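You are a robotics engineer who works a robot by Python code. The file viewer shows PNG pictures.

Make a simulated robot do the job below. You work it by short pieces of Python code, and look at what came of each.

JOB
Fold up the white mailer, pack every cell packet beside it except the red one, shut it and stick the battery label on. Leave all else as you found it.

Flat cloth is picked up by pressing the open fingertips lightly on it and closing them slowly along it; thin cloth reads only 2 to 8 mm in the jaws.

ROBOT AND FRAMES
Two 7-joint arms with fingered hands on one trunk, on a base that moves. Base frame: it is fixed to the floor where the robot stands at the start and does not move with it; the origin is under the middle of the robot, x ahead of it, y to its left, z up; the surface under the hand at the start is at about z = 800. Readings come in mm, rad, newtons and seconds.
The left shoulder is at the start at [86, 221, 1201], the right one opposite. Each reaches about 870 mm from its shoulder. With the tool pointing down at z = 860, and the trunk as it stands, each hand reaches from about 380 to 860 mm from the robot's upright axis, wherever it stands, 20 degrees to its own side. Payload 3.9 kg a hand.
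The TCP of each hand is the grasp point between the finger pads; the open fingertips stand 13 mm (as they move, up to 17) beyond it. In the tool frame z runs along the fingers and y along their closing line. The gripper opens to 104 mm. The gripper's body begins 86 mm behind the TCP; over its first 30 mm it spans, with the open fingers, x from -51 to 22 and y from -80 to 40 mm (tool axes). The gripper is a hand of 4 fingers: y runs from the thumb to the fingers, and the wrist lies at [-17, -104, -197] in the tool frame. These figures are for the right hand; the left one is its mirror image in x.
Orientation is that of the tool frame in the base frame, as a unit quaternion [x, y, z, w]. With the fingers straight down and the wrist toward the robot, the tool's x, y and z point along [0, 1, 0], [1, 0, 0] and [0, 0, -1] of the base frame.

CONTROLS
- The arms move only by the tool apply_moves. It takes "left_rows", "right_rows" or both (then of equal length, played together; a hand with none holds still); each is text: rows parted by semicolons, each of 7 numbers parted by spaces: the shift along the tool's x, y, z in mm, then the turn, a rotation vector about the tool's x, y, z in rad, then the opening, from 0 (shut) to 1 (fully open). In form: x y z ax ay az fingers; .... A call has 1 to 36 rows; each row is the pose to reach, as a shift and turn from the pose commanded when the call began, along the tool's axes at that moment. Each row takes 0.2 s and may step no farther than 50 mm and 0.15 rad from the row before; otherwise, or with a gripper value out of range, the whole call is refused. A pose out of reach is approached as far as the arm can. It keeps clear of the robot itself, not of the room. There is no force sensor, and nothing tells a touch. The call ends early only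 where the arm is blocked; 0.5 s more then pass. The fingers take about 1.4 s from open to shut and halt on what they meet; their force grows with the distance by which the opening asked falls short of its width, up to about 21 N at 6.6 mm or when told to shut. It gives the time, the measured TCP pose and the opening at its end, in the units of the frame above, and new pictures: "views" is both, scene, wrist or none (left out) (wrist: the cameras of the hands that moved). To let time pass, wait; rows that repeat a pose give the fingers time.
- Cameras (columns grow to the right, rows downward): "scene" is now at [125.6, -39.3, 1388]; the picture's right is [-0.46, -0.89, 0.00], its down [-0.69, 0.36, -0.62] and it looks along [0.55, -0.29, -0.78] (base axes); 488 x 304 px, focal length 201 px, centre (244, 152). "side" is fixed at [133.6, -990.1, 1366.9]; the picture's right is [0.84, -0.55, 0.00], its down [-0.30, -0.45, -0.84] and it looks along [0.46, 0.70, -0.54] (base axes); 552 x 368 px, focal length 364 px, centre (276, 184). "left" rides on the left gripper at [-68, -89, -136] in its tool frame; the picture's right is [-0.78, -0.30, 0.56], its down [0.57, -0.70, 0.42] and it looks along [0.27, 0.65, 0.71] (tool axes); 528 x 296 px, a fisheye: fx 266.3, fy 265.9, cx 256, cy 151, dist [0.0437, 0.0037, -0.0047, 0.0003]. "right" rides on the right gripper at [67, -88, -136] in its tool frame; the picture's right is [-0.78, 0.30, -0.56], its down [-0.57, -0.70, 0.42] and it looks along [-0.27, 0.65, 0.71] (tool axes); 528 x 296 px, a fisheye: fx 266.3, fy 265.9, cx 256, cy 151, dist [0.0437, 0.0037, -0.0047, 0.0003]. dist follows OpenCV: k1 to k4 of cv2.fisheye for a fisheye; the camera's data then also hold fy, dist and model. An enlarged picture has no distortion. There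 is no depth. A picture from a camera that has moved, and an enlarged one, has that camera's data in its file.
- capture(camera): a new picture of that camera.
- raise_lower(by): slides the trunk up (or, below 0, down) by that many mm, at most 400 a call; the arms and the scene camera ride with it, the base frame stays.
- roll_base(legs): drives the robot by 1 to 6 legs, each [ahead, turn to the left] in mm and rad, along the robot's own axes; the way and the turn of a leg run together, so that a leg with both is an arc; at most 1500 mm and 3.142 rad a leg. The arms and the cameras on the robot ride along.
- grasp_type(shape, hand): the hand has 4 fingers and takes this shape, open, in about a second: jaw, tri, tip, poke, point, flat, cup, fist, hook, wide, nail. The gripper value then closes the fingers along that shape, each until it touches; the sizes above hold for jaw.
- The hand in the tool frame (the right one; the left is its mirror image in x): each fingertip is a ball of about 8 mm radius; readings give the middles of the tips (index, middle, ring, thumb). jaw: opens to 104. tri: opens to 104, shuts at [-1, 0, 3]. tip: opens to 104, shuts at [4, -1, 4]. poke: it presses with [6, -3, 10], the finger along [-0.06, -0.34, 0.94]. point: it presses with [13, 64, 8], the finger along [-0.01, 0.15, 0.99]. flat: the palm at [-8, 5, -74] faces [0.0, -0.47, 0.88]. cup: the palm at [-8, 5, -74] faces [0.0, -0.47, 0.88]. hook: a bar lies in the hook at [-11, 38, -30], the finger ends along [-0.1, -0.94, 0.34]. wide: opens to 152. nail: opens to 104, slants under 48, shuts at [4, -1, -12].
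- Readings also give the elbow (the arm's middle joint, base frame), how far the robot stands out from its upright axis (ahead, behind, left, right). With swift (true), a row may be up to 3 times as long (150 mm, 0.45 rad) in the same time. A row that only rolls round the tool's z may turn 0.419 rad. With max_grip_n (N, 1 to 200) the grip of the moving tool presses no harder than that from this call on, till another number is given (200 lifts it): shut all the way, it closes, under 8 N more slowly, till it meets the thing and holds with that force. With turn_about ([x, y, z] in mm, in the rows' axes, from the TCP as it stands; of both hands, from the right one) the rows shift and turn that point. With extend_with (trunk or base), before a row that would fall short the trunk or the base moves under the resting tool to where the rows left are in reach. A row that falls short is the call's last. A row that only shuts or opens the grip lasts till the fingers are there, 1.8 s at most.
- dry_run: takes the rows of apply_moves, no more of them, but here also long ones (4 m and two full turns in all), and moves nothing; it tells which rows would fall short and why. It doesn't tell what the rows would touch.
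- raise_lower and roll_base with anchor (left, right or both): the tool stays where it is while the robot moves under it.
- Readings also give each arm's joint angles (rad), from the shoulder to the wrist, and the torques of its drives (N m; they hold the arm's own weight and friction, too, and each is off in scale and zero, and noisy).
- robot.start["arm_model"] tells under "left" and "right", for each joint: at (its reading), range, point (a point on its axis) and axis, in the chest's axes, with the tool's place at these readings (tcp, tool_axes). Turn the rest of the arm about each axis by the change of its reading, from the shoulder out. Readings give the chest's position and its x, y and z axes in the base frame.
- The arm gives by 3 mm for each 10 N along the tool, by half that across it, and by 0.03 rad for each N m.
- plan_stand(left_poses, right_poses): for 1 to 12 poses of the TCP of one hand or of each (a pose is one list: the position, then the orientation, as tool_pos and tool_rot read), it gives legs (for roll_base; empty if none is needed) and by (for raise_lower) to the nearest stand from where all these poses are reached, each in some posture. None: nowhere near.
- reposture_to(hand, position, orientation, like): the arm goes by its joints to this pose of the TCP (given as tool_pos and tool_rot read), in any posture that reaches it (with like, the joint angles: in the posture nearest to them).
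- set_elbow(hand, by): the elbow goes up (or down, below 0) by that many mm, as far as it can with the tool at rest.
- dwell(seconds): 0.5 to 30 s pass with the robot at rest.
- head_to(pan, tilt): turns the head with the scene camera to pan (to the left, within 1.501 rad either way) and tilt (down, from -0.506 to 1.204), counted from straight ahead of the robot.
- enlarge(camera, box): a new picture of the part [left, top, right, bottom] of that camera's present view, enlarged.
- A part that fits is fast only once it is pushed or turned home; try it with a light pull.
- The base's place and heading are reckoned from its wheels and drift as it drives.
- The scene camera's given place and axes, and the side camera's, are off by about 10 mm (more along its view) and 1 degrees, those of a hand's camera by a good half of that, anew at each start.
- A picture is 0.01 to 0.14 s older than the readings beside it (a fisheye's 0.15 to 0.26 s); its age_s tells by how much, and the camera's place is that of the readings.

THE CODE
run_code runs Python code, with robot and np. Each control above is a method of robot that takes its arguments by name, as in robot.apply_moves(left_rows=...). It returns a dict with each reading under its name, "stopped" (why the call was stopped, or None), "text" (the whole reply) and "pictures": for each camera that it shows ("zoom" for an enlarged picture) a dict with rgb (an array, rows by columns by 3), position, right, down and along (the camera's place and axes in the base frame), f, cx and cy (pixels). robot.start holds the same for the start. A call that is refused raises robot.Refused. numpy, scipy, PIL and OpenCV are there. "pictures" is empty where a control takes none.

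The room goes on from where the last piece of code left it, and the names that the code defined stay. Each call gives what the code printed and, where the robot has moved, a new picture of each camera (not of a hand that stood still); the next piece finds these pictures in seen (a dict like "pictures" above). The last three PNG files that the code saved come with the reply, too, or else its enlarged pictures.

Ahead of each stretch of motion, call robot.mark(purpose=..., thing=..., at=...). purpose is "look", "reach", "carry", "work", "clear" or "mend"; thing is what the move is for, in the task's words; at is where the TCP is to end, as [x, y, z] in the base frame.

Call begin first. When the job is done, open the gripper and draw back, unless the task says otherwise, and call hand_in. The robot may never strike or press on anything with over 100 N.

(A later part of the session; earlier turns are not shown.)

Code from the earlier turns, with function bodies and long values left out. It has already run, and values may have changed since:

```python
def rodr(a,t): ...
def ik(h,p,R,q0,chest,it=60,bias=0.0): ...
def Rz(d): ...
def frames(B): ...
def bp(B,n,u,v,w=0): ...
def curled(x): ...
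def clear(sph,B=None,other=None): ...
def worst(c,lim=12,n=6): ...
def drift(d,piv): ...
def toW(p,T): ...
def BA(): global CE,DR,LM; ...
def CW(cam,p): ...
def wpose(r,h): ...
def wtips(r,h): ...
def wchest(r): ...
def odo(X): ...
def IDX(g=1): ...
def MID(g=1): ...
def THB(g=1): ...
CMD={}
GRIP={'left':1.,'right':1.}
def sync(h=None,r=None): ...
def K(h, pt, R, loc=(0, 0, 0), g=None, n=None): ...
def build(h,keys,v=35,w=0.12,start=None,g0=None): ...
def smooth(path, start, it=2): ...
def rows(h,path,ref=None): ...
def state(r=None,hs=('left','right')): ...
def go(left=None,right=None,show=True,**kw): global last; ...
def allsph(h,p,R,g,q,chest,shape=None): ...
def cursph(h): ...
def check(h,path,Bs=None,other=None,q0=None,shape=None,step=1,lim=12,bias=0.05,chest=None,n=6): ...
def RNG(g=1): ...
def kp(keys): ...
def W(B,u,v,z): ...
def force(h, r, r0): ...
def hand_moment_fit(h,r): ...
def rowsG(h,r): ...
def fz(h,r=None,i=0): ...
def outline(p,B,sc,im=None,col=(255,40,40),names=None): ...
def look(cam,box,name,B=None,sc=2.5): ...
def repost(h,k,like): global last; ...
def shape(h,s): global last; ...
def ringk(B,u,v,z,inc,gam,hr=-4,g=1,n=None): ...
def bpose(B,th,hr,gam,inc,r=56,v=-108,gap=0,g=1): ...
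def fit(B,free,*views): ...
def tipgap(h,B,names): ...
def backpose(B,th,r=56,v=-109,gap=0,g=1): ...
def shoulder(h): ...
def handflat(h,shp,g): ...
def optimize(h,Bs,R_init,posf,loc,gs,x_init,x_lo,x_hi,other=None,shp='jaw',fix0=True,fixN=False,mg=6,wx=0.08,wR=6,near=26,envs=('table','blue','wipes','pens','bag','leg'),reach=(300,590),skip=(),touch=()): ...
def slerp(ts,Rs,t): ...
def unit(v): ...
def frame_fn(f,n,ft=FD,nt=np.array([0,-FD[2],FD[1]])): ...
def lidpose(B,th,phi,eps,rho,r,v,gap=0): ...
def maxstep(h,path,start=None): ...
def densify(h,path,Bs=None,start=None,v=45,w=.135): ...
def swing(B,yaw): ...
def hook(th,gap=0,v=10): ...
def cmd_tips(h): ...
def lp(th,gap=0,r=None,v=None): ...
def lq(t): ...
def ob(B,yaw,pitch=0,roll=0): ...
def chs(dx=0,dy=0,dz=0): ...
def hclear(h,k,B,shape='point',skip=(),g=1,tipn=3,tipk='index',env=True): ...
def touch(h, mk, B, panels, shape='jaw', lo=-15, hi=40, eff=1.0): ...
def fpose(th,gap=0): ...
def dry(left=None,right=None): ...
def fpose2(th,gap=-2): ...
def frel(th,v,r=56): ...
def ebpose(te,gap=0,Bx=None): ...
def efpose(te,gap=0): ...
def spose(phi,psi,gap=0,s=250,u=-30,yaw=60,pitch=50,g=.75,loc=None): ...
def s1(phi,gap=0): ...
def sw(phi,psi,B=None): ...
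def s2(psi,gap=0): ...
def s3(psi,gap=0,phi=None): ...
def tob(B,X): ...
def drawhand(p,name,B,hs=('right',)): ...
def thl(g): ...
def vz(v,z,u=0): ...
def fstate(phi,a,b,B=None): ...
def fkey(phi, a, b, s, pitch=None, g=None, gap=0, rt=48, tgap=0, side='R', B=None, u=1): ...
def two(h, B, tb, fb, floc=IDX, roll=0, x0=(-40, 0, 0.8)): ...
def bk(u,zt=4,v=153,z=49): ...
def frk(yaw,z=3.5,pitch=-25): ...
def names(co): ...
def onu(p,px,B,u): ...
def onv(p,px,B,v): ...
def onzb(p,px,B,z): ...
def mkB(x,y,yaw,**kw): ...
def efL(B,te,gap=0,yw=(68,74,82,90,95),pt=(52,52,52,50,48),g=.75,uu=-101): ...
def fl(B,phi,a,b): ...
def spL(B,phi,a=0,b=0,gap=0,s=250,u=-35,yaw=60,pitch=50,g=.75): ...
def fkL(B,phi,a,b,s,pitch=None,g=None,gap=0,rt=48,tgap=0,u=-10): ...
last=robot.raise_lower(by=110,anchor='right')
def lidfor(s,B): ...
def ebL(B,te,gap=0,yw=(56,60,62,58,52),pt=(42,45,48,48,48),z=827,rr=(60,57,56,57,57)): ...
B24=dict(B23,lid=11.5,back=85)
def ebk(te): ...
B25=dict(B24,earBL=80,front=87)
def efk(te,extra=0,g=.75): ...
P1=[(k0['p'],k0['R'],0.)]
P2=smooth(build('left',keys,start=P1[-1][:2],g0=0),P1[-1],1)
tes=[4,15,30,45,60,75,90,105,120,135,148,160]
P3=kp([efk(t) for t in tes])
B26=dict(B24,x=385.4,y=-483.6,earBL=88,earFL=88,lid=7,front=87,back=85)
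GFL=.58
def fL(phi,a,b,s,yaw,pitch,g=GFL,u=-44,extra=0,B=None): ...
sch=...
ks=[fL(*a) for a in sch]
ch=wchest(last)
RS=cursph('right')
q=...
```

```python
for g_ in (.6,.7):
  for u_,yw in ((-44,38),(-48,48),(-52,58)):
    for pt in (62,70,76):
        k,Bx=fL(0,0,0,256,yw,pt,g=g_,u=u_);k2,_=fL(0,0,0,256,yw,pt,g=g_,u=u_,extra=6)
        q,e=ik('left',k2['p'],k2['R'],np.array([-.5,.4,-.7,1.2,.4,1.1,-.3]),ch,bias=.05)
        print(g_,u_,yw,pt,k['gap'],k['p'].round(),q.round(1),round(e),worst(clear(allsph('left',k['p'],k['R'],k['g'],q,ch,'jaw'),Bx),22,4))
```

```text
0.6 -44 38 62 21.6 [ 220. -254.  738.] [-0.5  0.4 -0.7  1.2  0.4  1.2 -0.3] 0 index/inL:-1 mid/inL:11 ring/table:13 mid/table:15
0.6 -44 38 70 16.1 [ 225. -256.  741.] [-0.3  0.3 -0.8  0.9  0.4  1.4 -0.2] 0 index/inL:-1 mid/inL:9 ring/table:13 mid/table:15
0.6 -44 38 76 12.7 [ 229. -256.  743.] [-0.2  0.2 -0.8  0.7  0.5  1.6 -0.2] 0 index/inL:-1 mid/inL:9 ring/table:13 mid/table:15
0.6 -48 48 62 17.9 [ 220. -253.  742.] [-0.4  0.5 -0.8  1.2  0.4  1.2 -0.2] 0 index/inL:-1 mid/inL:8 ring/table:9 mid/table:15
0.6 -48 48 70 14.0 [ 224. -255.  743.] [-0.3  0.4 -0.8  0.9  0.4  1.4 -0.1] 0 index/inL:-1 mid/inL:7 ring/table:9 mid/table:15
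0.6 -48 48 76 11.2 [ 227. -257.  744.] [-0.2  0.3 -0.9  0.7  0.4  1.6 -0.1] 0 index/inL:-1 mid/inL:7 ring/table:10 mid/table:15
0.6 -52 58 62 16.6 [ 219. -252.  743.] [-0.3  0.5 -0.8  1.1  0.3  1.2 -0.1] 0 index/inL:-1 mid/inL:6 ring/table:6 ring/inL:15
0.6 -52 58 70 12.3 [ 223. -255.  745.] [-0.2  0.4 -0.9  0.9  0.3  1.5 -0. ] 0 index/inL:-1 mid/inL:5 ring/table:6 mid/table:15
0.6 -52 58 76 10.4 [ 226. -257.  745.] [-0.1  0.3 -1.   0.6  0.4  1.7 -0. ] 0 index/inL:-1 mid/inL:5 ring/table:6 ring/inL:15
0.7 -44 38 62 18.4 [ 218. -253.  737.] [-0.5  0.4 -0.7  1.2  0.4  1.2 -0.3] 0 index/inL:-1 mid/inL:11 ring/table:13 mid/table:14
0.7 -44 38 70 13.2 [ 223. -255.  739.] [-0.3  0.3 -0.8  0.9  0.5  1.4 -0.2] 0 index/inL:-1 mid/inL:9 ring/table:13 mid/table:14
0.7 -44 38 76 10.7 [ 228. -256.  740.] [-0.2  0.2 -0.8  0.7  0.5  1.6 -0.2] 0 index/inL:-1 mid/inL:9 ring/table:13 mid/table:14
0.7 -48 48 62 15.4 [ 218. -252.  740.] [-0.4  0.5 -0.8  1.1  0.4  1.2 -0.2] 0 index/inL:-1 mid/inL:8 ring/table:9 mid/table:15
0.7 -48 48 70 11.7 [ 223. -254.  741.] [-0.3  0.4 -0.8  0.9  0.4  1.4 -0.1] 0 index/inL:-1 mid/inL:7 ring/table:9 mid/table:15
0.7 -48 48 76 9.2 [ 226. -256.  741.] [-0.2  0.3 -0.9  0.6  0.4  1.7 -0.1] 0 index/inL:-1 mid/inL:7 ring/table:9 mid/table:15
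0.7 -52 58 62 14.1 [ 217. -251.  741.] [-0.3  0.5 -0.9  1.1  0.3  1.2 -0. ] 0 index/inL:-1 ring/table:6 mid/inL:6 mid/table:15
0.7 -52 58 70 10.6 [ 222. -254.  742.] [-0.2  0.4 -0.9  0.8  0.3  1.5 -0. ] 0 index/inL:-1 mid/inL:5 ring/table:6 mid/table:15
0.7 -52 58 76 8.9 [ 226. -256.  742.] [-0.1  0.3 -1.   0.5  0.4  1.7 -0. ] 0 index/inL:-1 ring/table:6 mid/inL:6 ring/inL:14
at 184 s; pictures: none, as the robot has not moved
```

```python
GFL=.66
sch=[(0,0,0,256,44,68),(7,0,0,256,45,67),(16,0,0,256,49,65),(28,0,0,256,56,62),(41,0,0,255,66,58),(54,0,0,254,76,55),(66,0,0,253,84,53),(78,0,0,252,89,52),(89,0,0,251,90,52),(90,14,0,251,90,52),(90,30,0,250,90,52),(90,47,0,249,90,50),(90,64,0,248,90,45),(90,80,0,247,90,38),(90,95,0,246,90,31)]
ks=[fL(*a,g=GFL,u=-45) for a in sch]
k0,_=fL(*sch[0],g=GFL,u=-45,extra=6);k0['n']=2
ka=efk(118,4);ka['n']=2;kb=efk(85,12);kb['n']=2
keys=[ka,kb,K('left',W(B26,-25,215,33),ob(B26,-68,59),THB(.72),g=.72,n=3),K('left',W(B26,-55,296,24),ob(B26,-54,64),THB(GFL),g=GFL,n=3),
      K('left',W(B26,-58,286,25),ob(B26,-46,67),IDX(GFL),g=GFL,n=3),K('left',W(B26,-58,278,-24),ob(B26,-44,68),IDX(GFL),g=GFL,n=2),k0]
PL=smooth(build('left',keys),CMD['left'],1)
pr,Rr=CMD['right'];pv=W(B26,14,-30,3);vbx=Rz(24.6)[:,1]
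PR=[(pv+rodr(vbx,np.radians(a))@(pr-pv),rodr(vbx,np.radians(a))@Rr,GRIP['right']) for a in (1,2,3,4)]
print(maxstep('left',PL))
q=check('left',PL,[dict(B26,earFL=t,earBL=79) for t in [140,120,100,85]+[82]*20],RS,lim=18)
for a,(k,Bx) in zip(sch,ks):
    q,e=ik('left',k['p'],k['R'],q,ch,bias=.05)
    print(a[:3],k['gap'],k['p'].round(),q.round(1),round(e),worst(clear(allsph('left',k['p'],k['R'],k['g'],q,ch,'jaw'),Bx,RS),15,5))
dry(left=PL+kp([k for k,_ in ks]),right=PR)
```

```text
(30.9, 0.107)
0 [ 329. -448.  869.] [ 0.3  0.8 -1.2  1.5  0.2  0.7  0.4]  thumb/earFL:2 thumb/base:18
1 [ 333. -427.  870.] [ 0.2  0.8 -1.1  1.6  0.2  0.6  0.3]  thumb/earFL:3 thumb/earBL:18
2 [ 330. -408.  870.] [ 0.1  0.8 -1.1  1.7  0.2  0.6  0.2]  thumb/earFL:3 thumb/earBL:18
3 [ 322. -388.  870.] [-0.   0.8 -1.   1.7  0.3  0.6  0.2]  thumb/earFL:10
4 [ 312. -364.  870.] [-0.2  0.8 -0.9  1.8  0.3  0.6  0.1]  
5 [ 301. -339.  871.] [-0.3  0.8 -0.8  1.8  0.3  0.6  0. ]  
6 [ 287. -314.  872.] [-0.4  0.8 -0.8  1.8  0.3  0.7 -0. ]  
7 [ 269. -291.  869.] [-0.5  0.8 -0.8  1.8  0.4  0.8 -0.1]  thumb/inL:18
8 [ 248. -269.  866.] [-0.5  0.8 -0.7  1.8  0.4  0.9 -0.1]  thumb/inL:15
9 [ 230. -250.  857.] [-0.6  0.8 -0.7  1.8  0.4  1.  -0.2]  
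10 [ 218. -241.  838.] [-0.6  0.8 -0.8  1.7  0.5  1.1 -0.2]  
11 [ 208. -236.  813.] [-0.5  0.7 -0.8  1.5  0.5  1.2 -0.2]  
12 [ 202. -233.  788.] [-0.5  0.6 -0.8  1.4  0.5  1.3 -0.3]  
13 [ 201. -235.  763.] [-0.4  0.6 -0.9  1.2  0.5  1.3 -0.2]  index/inL:7
14 [ 205. -240.  744.] [-0.4  0.5 -0.9  1.1  0.5  1.4 -0.2]  index/inL:10
15 [ 213. -246.  737.] [-0.3  0.4 -0.9  1.   0.6  1.4 -0.2]  index/inL:8
16 [ 223. -254.  735.] [-0.3  0.4 -0.9  1.   0.6  1.4 -0.2]  index/inL:4 ring/table:9 mid/inL:13 mid/table:13
(0, 0, 0) 14.2 [ 223. -254.  741.] [-0.3  0.4 -0.9  1.1  0.6  1.4 -0.2] 0 index/inL:-1 mid/inL:8 ring/table:9 mid/table:13
(7, 0, 0) 11.7 [ 222. -252.  760.] [-0.4  0.5 -0.9  1.2  0.5  1.3 -0.3] 0 index/inL:-1 mid/inL:9 ring/table:9 mid/table:14
(16, 0, 0) 9.2 [ 223. -252.  785.] [-0.4  0.6 -0.9  1.4  0.5  1.2 -0.3] 0 index/inL:-1 mid/inL:10
(28, 0, 0) 5.9 [ 228. -257.  818.] [-0.5  0.8 -0.9  1.6  0.5  1.  -0.2] 0 index/inL:-1 mid/inL:9
(41, 0, 0) 2.8 [ 237. -269.  848.] [-0.4  1.  -0.9  1.8  0.5  0.9 -0.1] 0 index/inL:-1 mid/inL:7 ring/inL:15
(54, 0, 0) -0.3 [ 250. -288.  874.] [-0.3  1.1 -0.9  1.9  0.4  0.8 -0. ] 0 index/inL:-1 mid/inL:3 ring/inL:9
(66, 0, 0) -0.1 [ 264. -308.  890.] [-0.2  1.1 -1.   1.9  0.4  0.7  0.1] 0 index/inL:-1 mid/inL:1 ring/inL:5
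(78, 0, 0) -0.0 [ 277. -331.  899.] [-0.   1.1 -1.1  1.9  0.3  0.7  0.2] 0 index/inL:-1 mid/inL:-1 ring/inL:2
(89, 0, 0) 0.0 [ 288. -354.  903.] [ 0.   1.1 -1.1  1.9  0.3  0.6  0.2] 0 index/inL:-1 mid/inL:-1 ring/inL:2
(90, 14, 0) 0.1 [ 295. -370.  904.] [ 0.   1.1 -1.1  1.9  0.3  0.6  0.2] 0 index/inL:-1 mid/inL:-1 ring/inL:3
(90, 30, 0) 0.1 [ 302. -385.  899.] [ 0.1  1.  -1.1  1.9  0.3  0.6  0.2] 0 index/inL:-1 mid/inL:-1 ring/inL:3
(90, 47, 0) 0.1 [ 308. -397.  890.] [ 0.1  1.  -1.1  1.8  0.3  0.5  0.2] 0 index/inL:-1 mid/inL:-1 ring/inL:3 thumb/outL:8 thumb/earFL:10
(90, 64, 0) -0.0 [ 311. -405.  879.] [ 0.1  1.  -1.1  1.9  0.3  0.4  0.3] 0 index/inL:-1 mid/inL:-1 thumb/outL:2 ring/inL:3 thumb/earFL:4
(90, 80, 0) 0.1 [ 313. -408.  869.] [ 0.2  1.  -1.1  1.9  0.2  0.2  0.3] 0 index/inL:-1 mid/inL:-1 thumb/outL:2 ring/inL:2 thumb/earFL:4
(90, 95, 0) 0.1 [ 313. -408.  858.] [ 0.2  1.  -1.2  1.9  0.2  0.1  0.3] 0 index/inL:-1 mid/inL:-1 ring/inL:2 thumb/outL:6 thumb/earFL:8
dry: every row is in reach
at 184 s; pictures: scene, side
```

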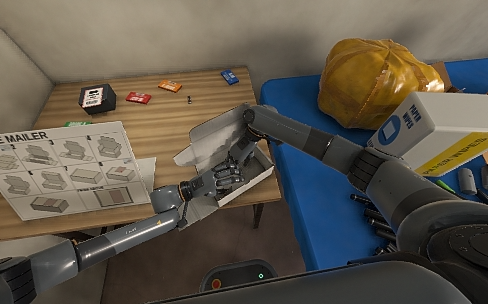

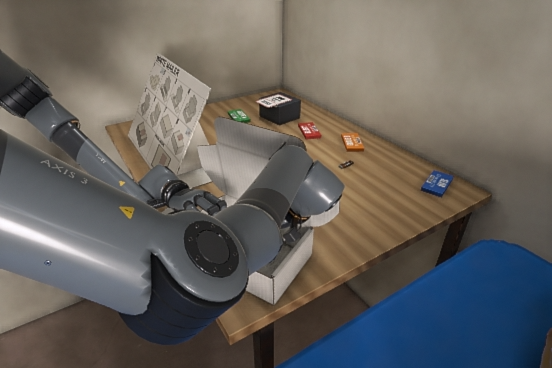

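```python
keys[4]=K('left',W(B26,-58,290,25),ob(B26,-46,67),IDX(GFL),g=GFL,n=3);keys[5]=K('left',W(B26,-58,284,-24),ob(B26,-44,68),IDX(GFL),g=GFL,n=2)
PL=smooth(build('left',keys),CMD['left'],1)
if dry(left=PL,right=PR):
    robot.mark(purpose='reach',thing='left side flap',at=odo(PL[-1][0]))
    go(left=PL,right=PR)
    print([tob(B26,t).round(1).tolist() for t in wtips(last,'left')])
    zc=look('scene',[150,135,260,240],'c.png',dict(B26,earBL=80,earFL=80),3.2);zb=look('left',[160,60,400,296],'b.png',dict(B26,earBL=80,earFL=80),2.5)
```

```text
dry: every row is in reach
left tcp [ 220.9 -254.4  732.8] err [-2.5 -0.9 -1.9] rot err [-0.2 -0.1 -0.1] w 67.4 q [-0.34  0.36 -0.8   0.98  0.44  1.38 -0.18] el [-93.8, -127.3, 1034.8] 
   tips [[235.6, -270.7, 770.0], [243.0, -250.7, 770.0], [247.0, -228.0, 771.5], [206.6, -250.0, 692.0]] loc [[-10.5, 41.7, 4.0], [10.8, 41.8, 4.3], [33.5, 41.9, 0.2], [-0.5, -43.4, 1.3]] tau [-0.81, 0.96, 0.83, 4.89, -0.53, 1.05, 0.2]
right tcp [ 414.9 -513.9  814.3] err [0.7 5.  7.1] rot err [ 0.4 -0.3  0.2] w 21.4 q [ 0.73  0.5  -0.92  1.23  1.56 -1.34 -1.46] el [199.2, -747.8, 1124.4] 
   tips [[400.0, -501.4, 811.7], [417.1, -493.3, 810.9], [433.9, -483.9, 812.2], [419.6, -526.9, 813.0]] loc [[7.5, 17.8, 3.2], [-11.5, 17.3, 2.8], [-30.6, 18.2, 0.3], [1.6, -13.8, 1.3]] tau [8.33, 5.11, 2.61, 1.14, -1.4, 0.16, -0.11]
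chest z 1303.3 clock 188.7 stopped None
[[-47.6, 256.0, -30.0], [-32.5, 271.1, -30.0], [-19.5, 290.0, -28.5], [-65.3, 286.8, -108.0]]
at 189 s; pictures: scene, right, left, side, c.png, b.png
```

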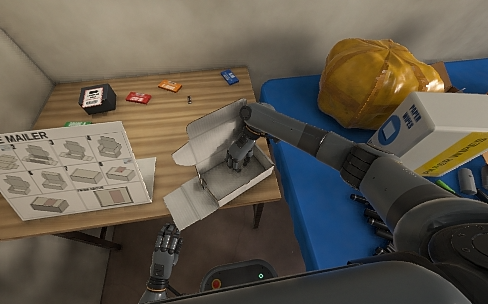

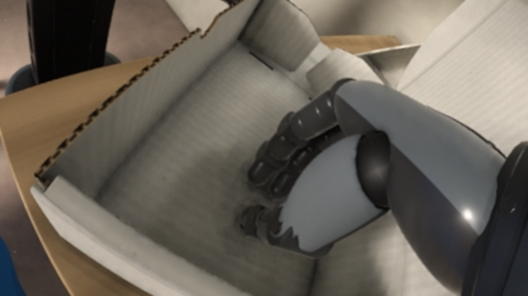

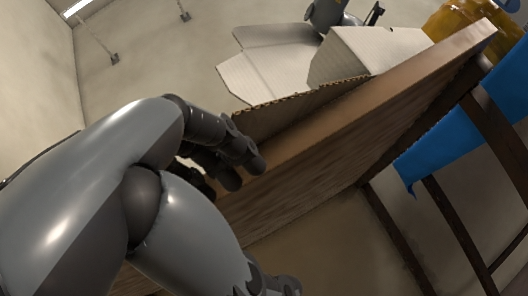

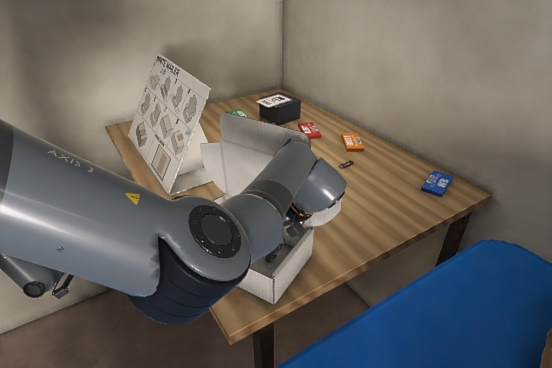

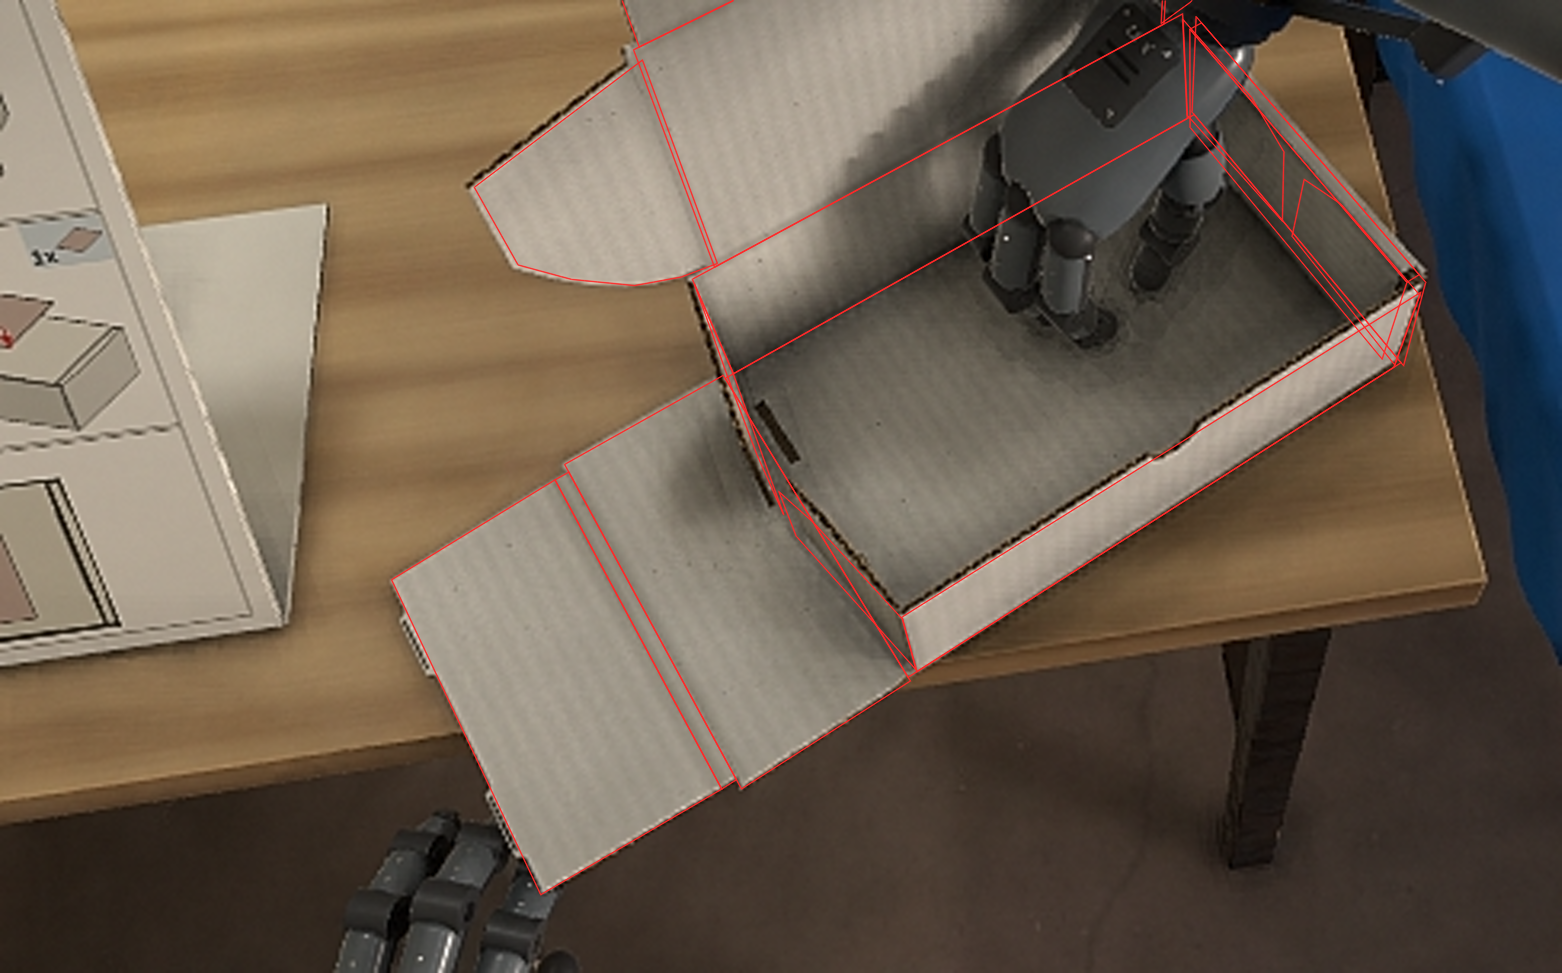

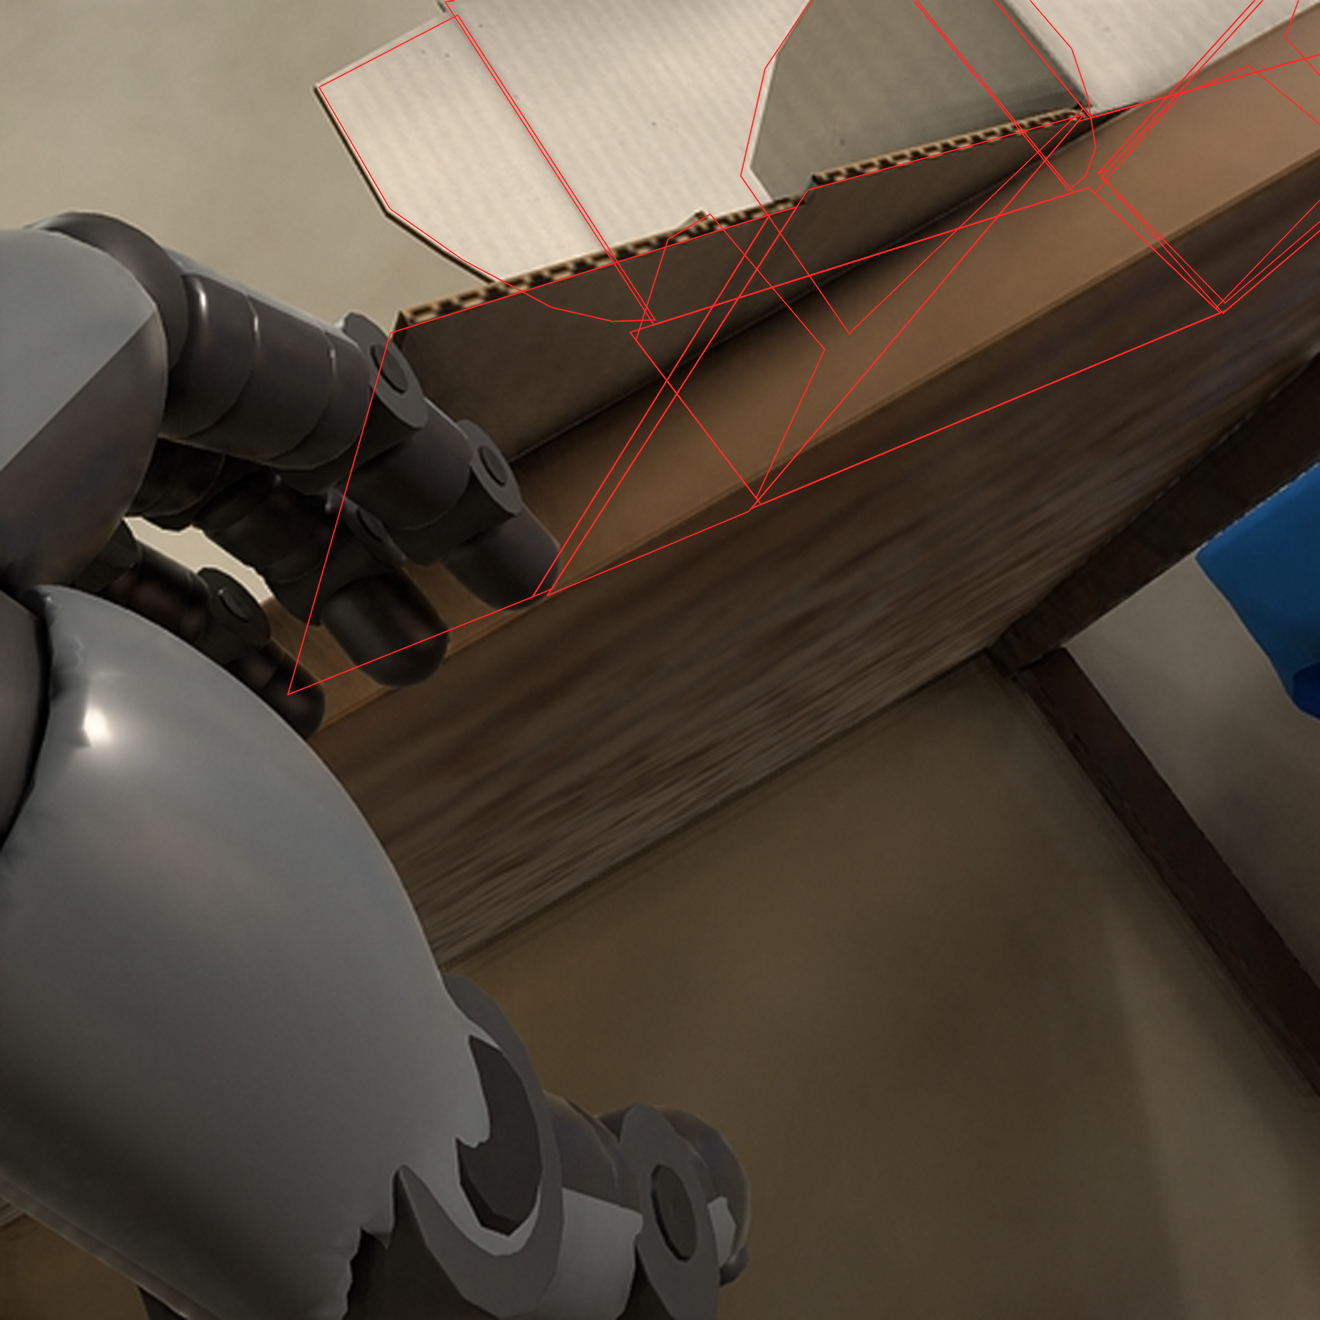

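```python
def comp(P,d): return [(p+np.array(d,float),R,g) for p,R,g in P]
PF=comp(kp([k for k,_ in ks]),[2.5,0.5,1.5])
PL=densify('left',PF[:6],v=22)
print(len(PL),maxstep('left',PL))
if dry(left=PL):
    robot.mark(purpose='work',thing='left side flap',at=odo(PL[-1][0]))
    go(left=PL)
    print([tob(B26,t).round(1).tolist() for t in wtips(last,'left')])
    Bx=dict(B26,outL=54)
    zc=look('scene',[150,135,260,240],'c.png',Bx,3.2);zb=look('left',[160,30,420,280],'b.png',Bx,2.5)
```

```text
10 (19.8, 0.094)
dry: every row is in reach
left tcp [ 248.9 -287.4  875.6] err [-4.   0.4  0.3] rot err [-0.2 -0.3  0.1] w 66.7 q [-0.39  0.99 -0.79  1.83  0.24  0.77  0.13] el [-85.3, 21.4, 1141.0] 
   tips [[257.5, -315.1, 907.6], [274.3, -302.0, 907.6], [290.0, -285.2, 910.0], [234.5, -269.4, 838.7]] loc [[-10.5, 41.7, 4.0], [10.8, 41.8, 4.3], [33.5, 41.9, 0.2], [0.0, -43.4, 2.0]] tau [2.34, 3.74, 3.55, 7.56, -0.52, 1.25, 0.24]
chest z 1303.5 clock 191.7 stopped None
[[-46.1, 206.5, 107.6], [-25.4, 211.4, 107.6], [-4.2, 220.1, 110.0], [-48.0, 257.6, 38.7]]
at 192 s; pictures: scene, left, side, c.png, b.png
```

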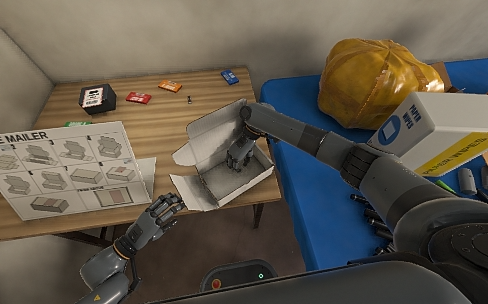

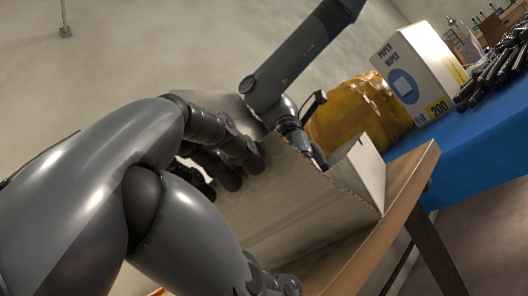

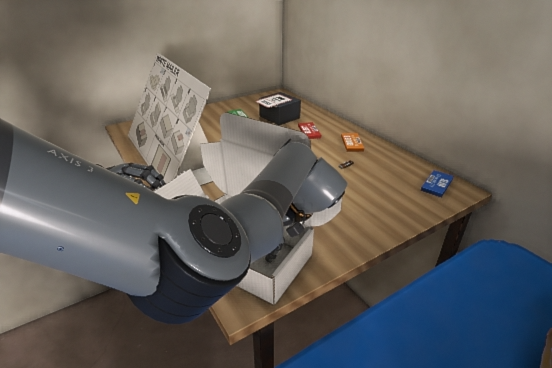

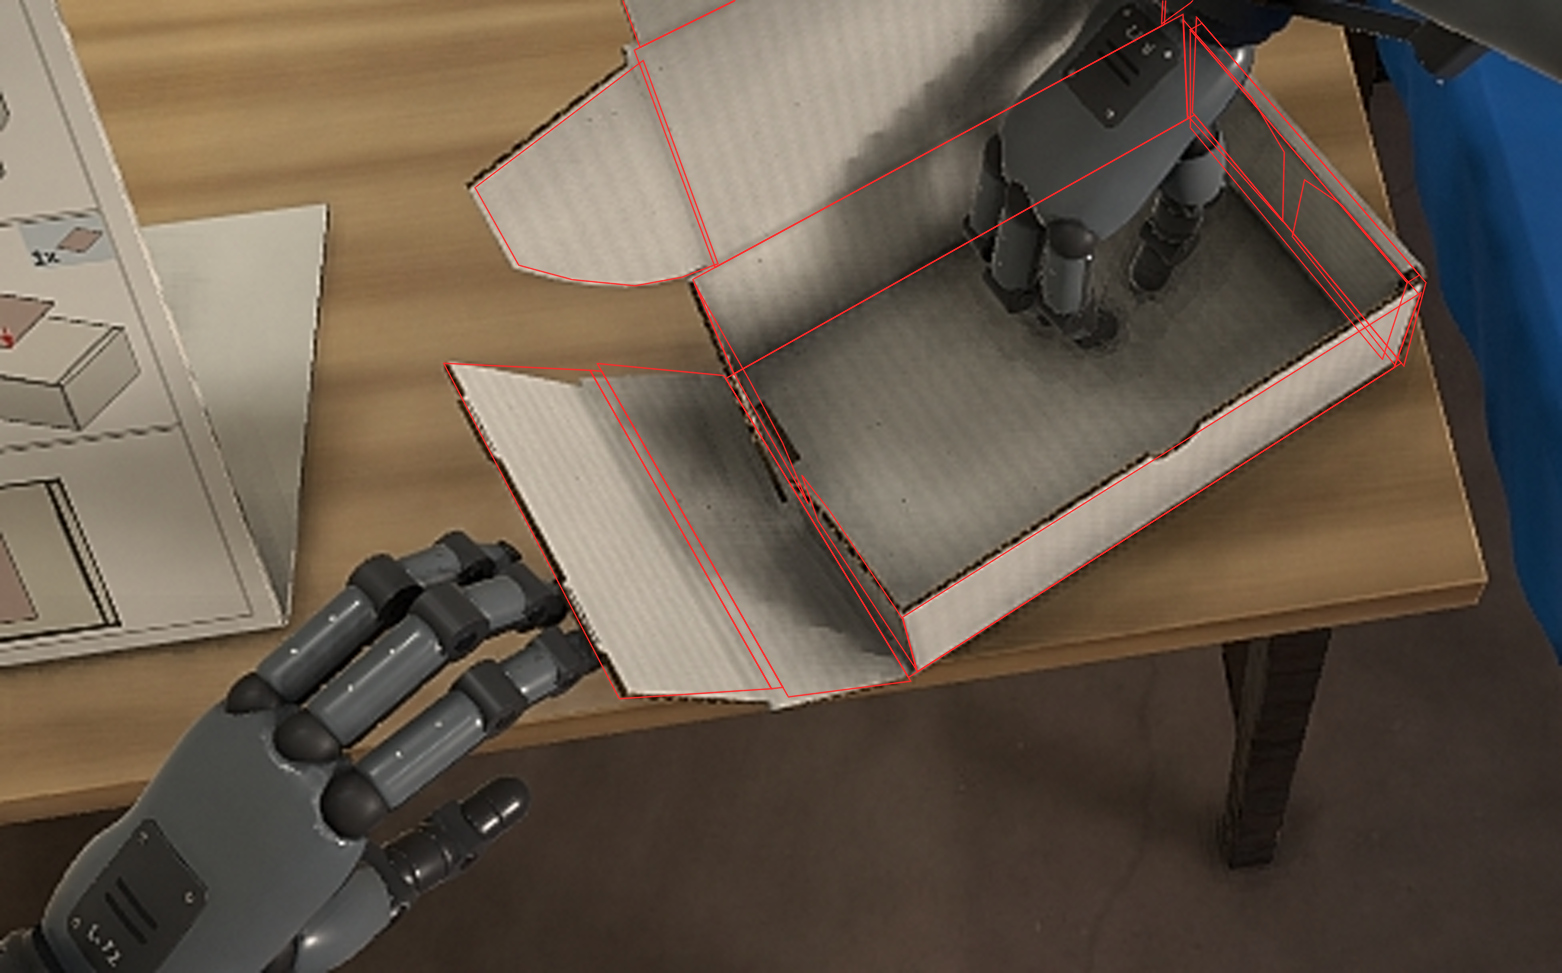

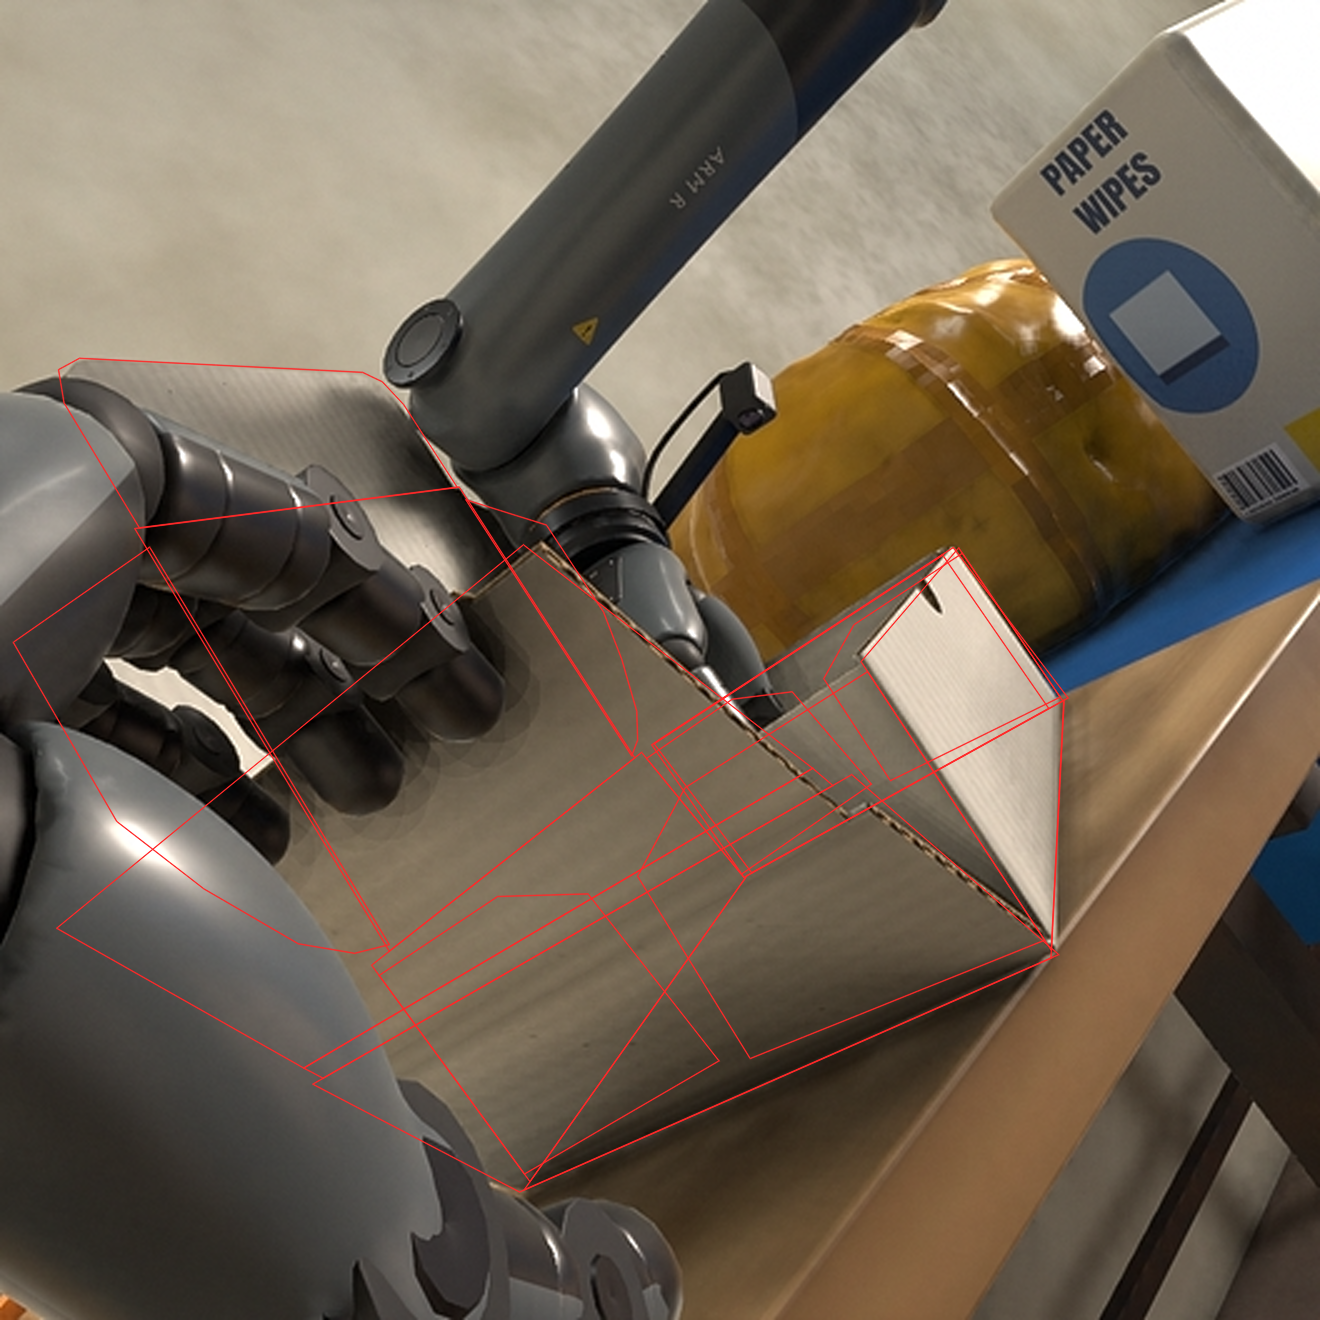

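```python
B27=fit(dict(B26,outL=47,brL=12),['outL','brL'],(zc,{'inLF':(627,695),'inLB':(445,363),'outLF':(776,708),'outLB':(580,379)}),(zb,{'inLF':(545,545)}))
ix=wtips(last,'left')[0];t_,R_=frames(B27)['inL'];print('index on flap',R_.T@(ix-t_))
sch=[(57,17,0,254,83,53),(67,21,0,253,88,52),(76,26,0,252,90,52),(84,33,0,251,90,52),(89,44,0,250,90,50),(90,62,0,249,90,45),(90,80,0,248,90,38),(90,95,0,247,90,31)]
ks=[fL(*a,g=GFL,u=-45) for a in sch]
PF=comp(kp([k for k,_ in ks]),[3,0,0.5])
print(maxstep('left',PF))
check('left',PF,[B for _,B in ks],cursph('right'),lim=20)
dry(left=PF)
```

```text
{'outL': 46.7, 'brL': 14.6} rms px 5.6 [('inLF', [-16.0, 0.0])]
index on flap [-46.12 256.04  -8.44]
(28.2, 0.127)
0 [ 265. -306.  890.] [-0.3  1.1 -0.9  1.9  0.2  0.7  0.2]  index/inL:-2 mid/inL:0 ring/inL:5
1 [ 278. -329.  900.] [-0.1  1.1 -0.9  1.9  0.2  0.7  0.3]  index/inL:-2 mid/inL:-2 ring/inL:2
2 [ 290. -353.  903.] [-0.1  1.  -1.   1.9  0.1  0.6  0.4]  index/inL:-2 mid/inL:-2 ring/inL:1
3 [ 301. -376.  901.] [-0.   1.  -1.   1.8  0.1  0.6  0.4]  index/inL:-2 mid/inL:-2 ring/inL:2
4 [ 309. -394.  894.] [ 0.   0.9 -1.   1.8  0.1  0.5  0.4]  index/inL:-2 mid/inL:-2 ring/inL:2 thumb/outL:9 thumb/earFL:13 thumb/brL:13
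5 [ 314. -405.  882.] [ 0.1  0.9 -1.1  1.8  0.1  0.4  0.4]  index/inL:-1 mid/inL:-1 thumb/outL:1 ring/inL:2 thumb/earFL:3 thumb/brL:15
6 [ 316. -409.  869.] [ 0.1  0.9 -1.1  1.9  0.1  0.3  0.5]  index/inL:-1 mid/inL:-1 thumb/outL:-0 thumb/earFL:2 ring/inL:3 thumb/brL:20
7 [ 316. -409.  858.] [ 0.2  1.  -1.2  1.9  0.1  0.1  0.5]  index/inL:-1 mid/inL:-1 ring/inL:3 thumb/outL:3 thumb/earFL:6
dry: every row is in reach
at 192 s; pictures: scene, side
```

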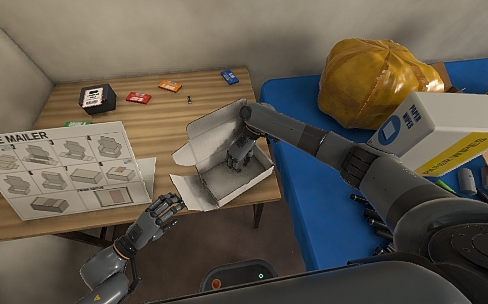

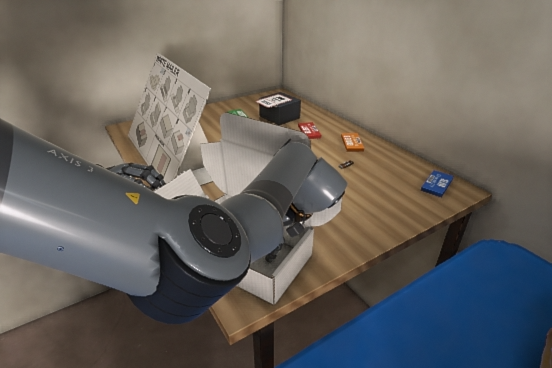

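```python
PL=densify('left',PF[:4],v=16)
print(len(PL))
go(left=PL)
print([tob(B26,t).round(1).tolist() for t in wtips(last,'left')])
Bx=ks[3][1]
zc=look('scene',[160,135,250,225],'c.png',Bx,3.2);zb=look('left',[160,30,420,280],'b.png',Bx,2.5);za=look('right',[200,0,420,130],'a.png',Bx,2.5)
```

```text
8
left tcp [ 298.5 -375.4  898.6] err [-2.3  0.3 -2.2] rot err [-0.4 -0.2  0.3] w 68.6 q [-0.03  0.96 -0.98  1.83  0.11  0.6   0.36] el [0.5, 15.5, 1120.0] 
   tips [[300.7, -407.2, 928.9], [320.5, -397.1, 929.1], [339.7, -384.6, 931.7], [288.1, -352.9, 863.0]] loc [[-11.4, 42.2, 5.1], [10.8, 41.8, 4.3], [33.5, 41.9, 0.2], [0.0, -43.4, 2.0]] tau [5.27, 3.48, 4.96, 8.0, -0.39, 1.18, 0.2]
chest z 1303.5 clock 193.8 stopped None
[[-45.2, 104.7, 128.9], [-23.0, 105.7, 129.1], [-0.4, 109.0, 131.7], [-34.1, 159.4, 63.0]]
at 194 s; pictures: scene, left, side, c.png, b.png, a.png
```

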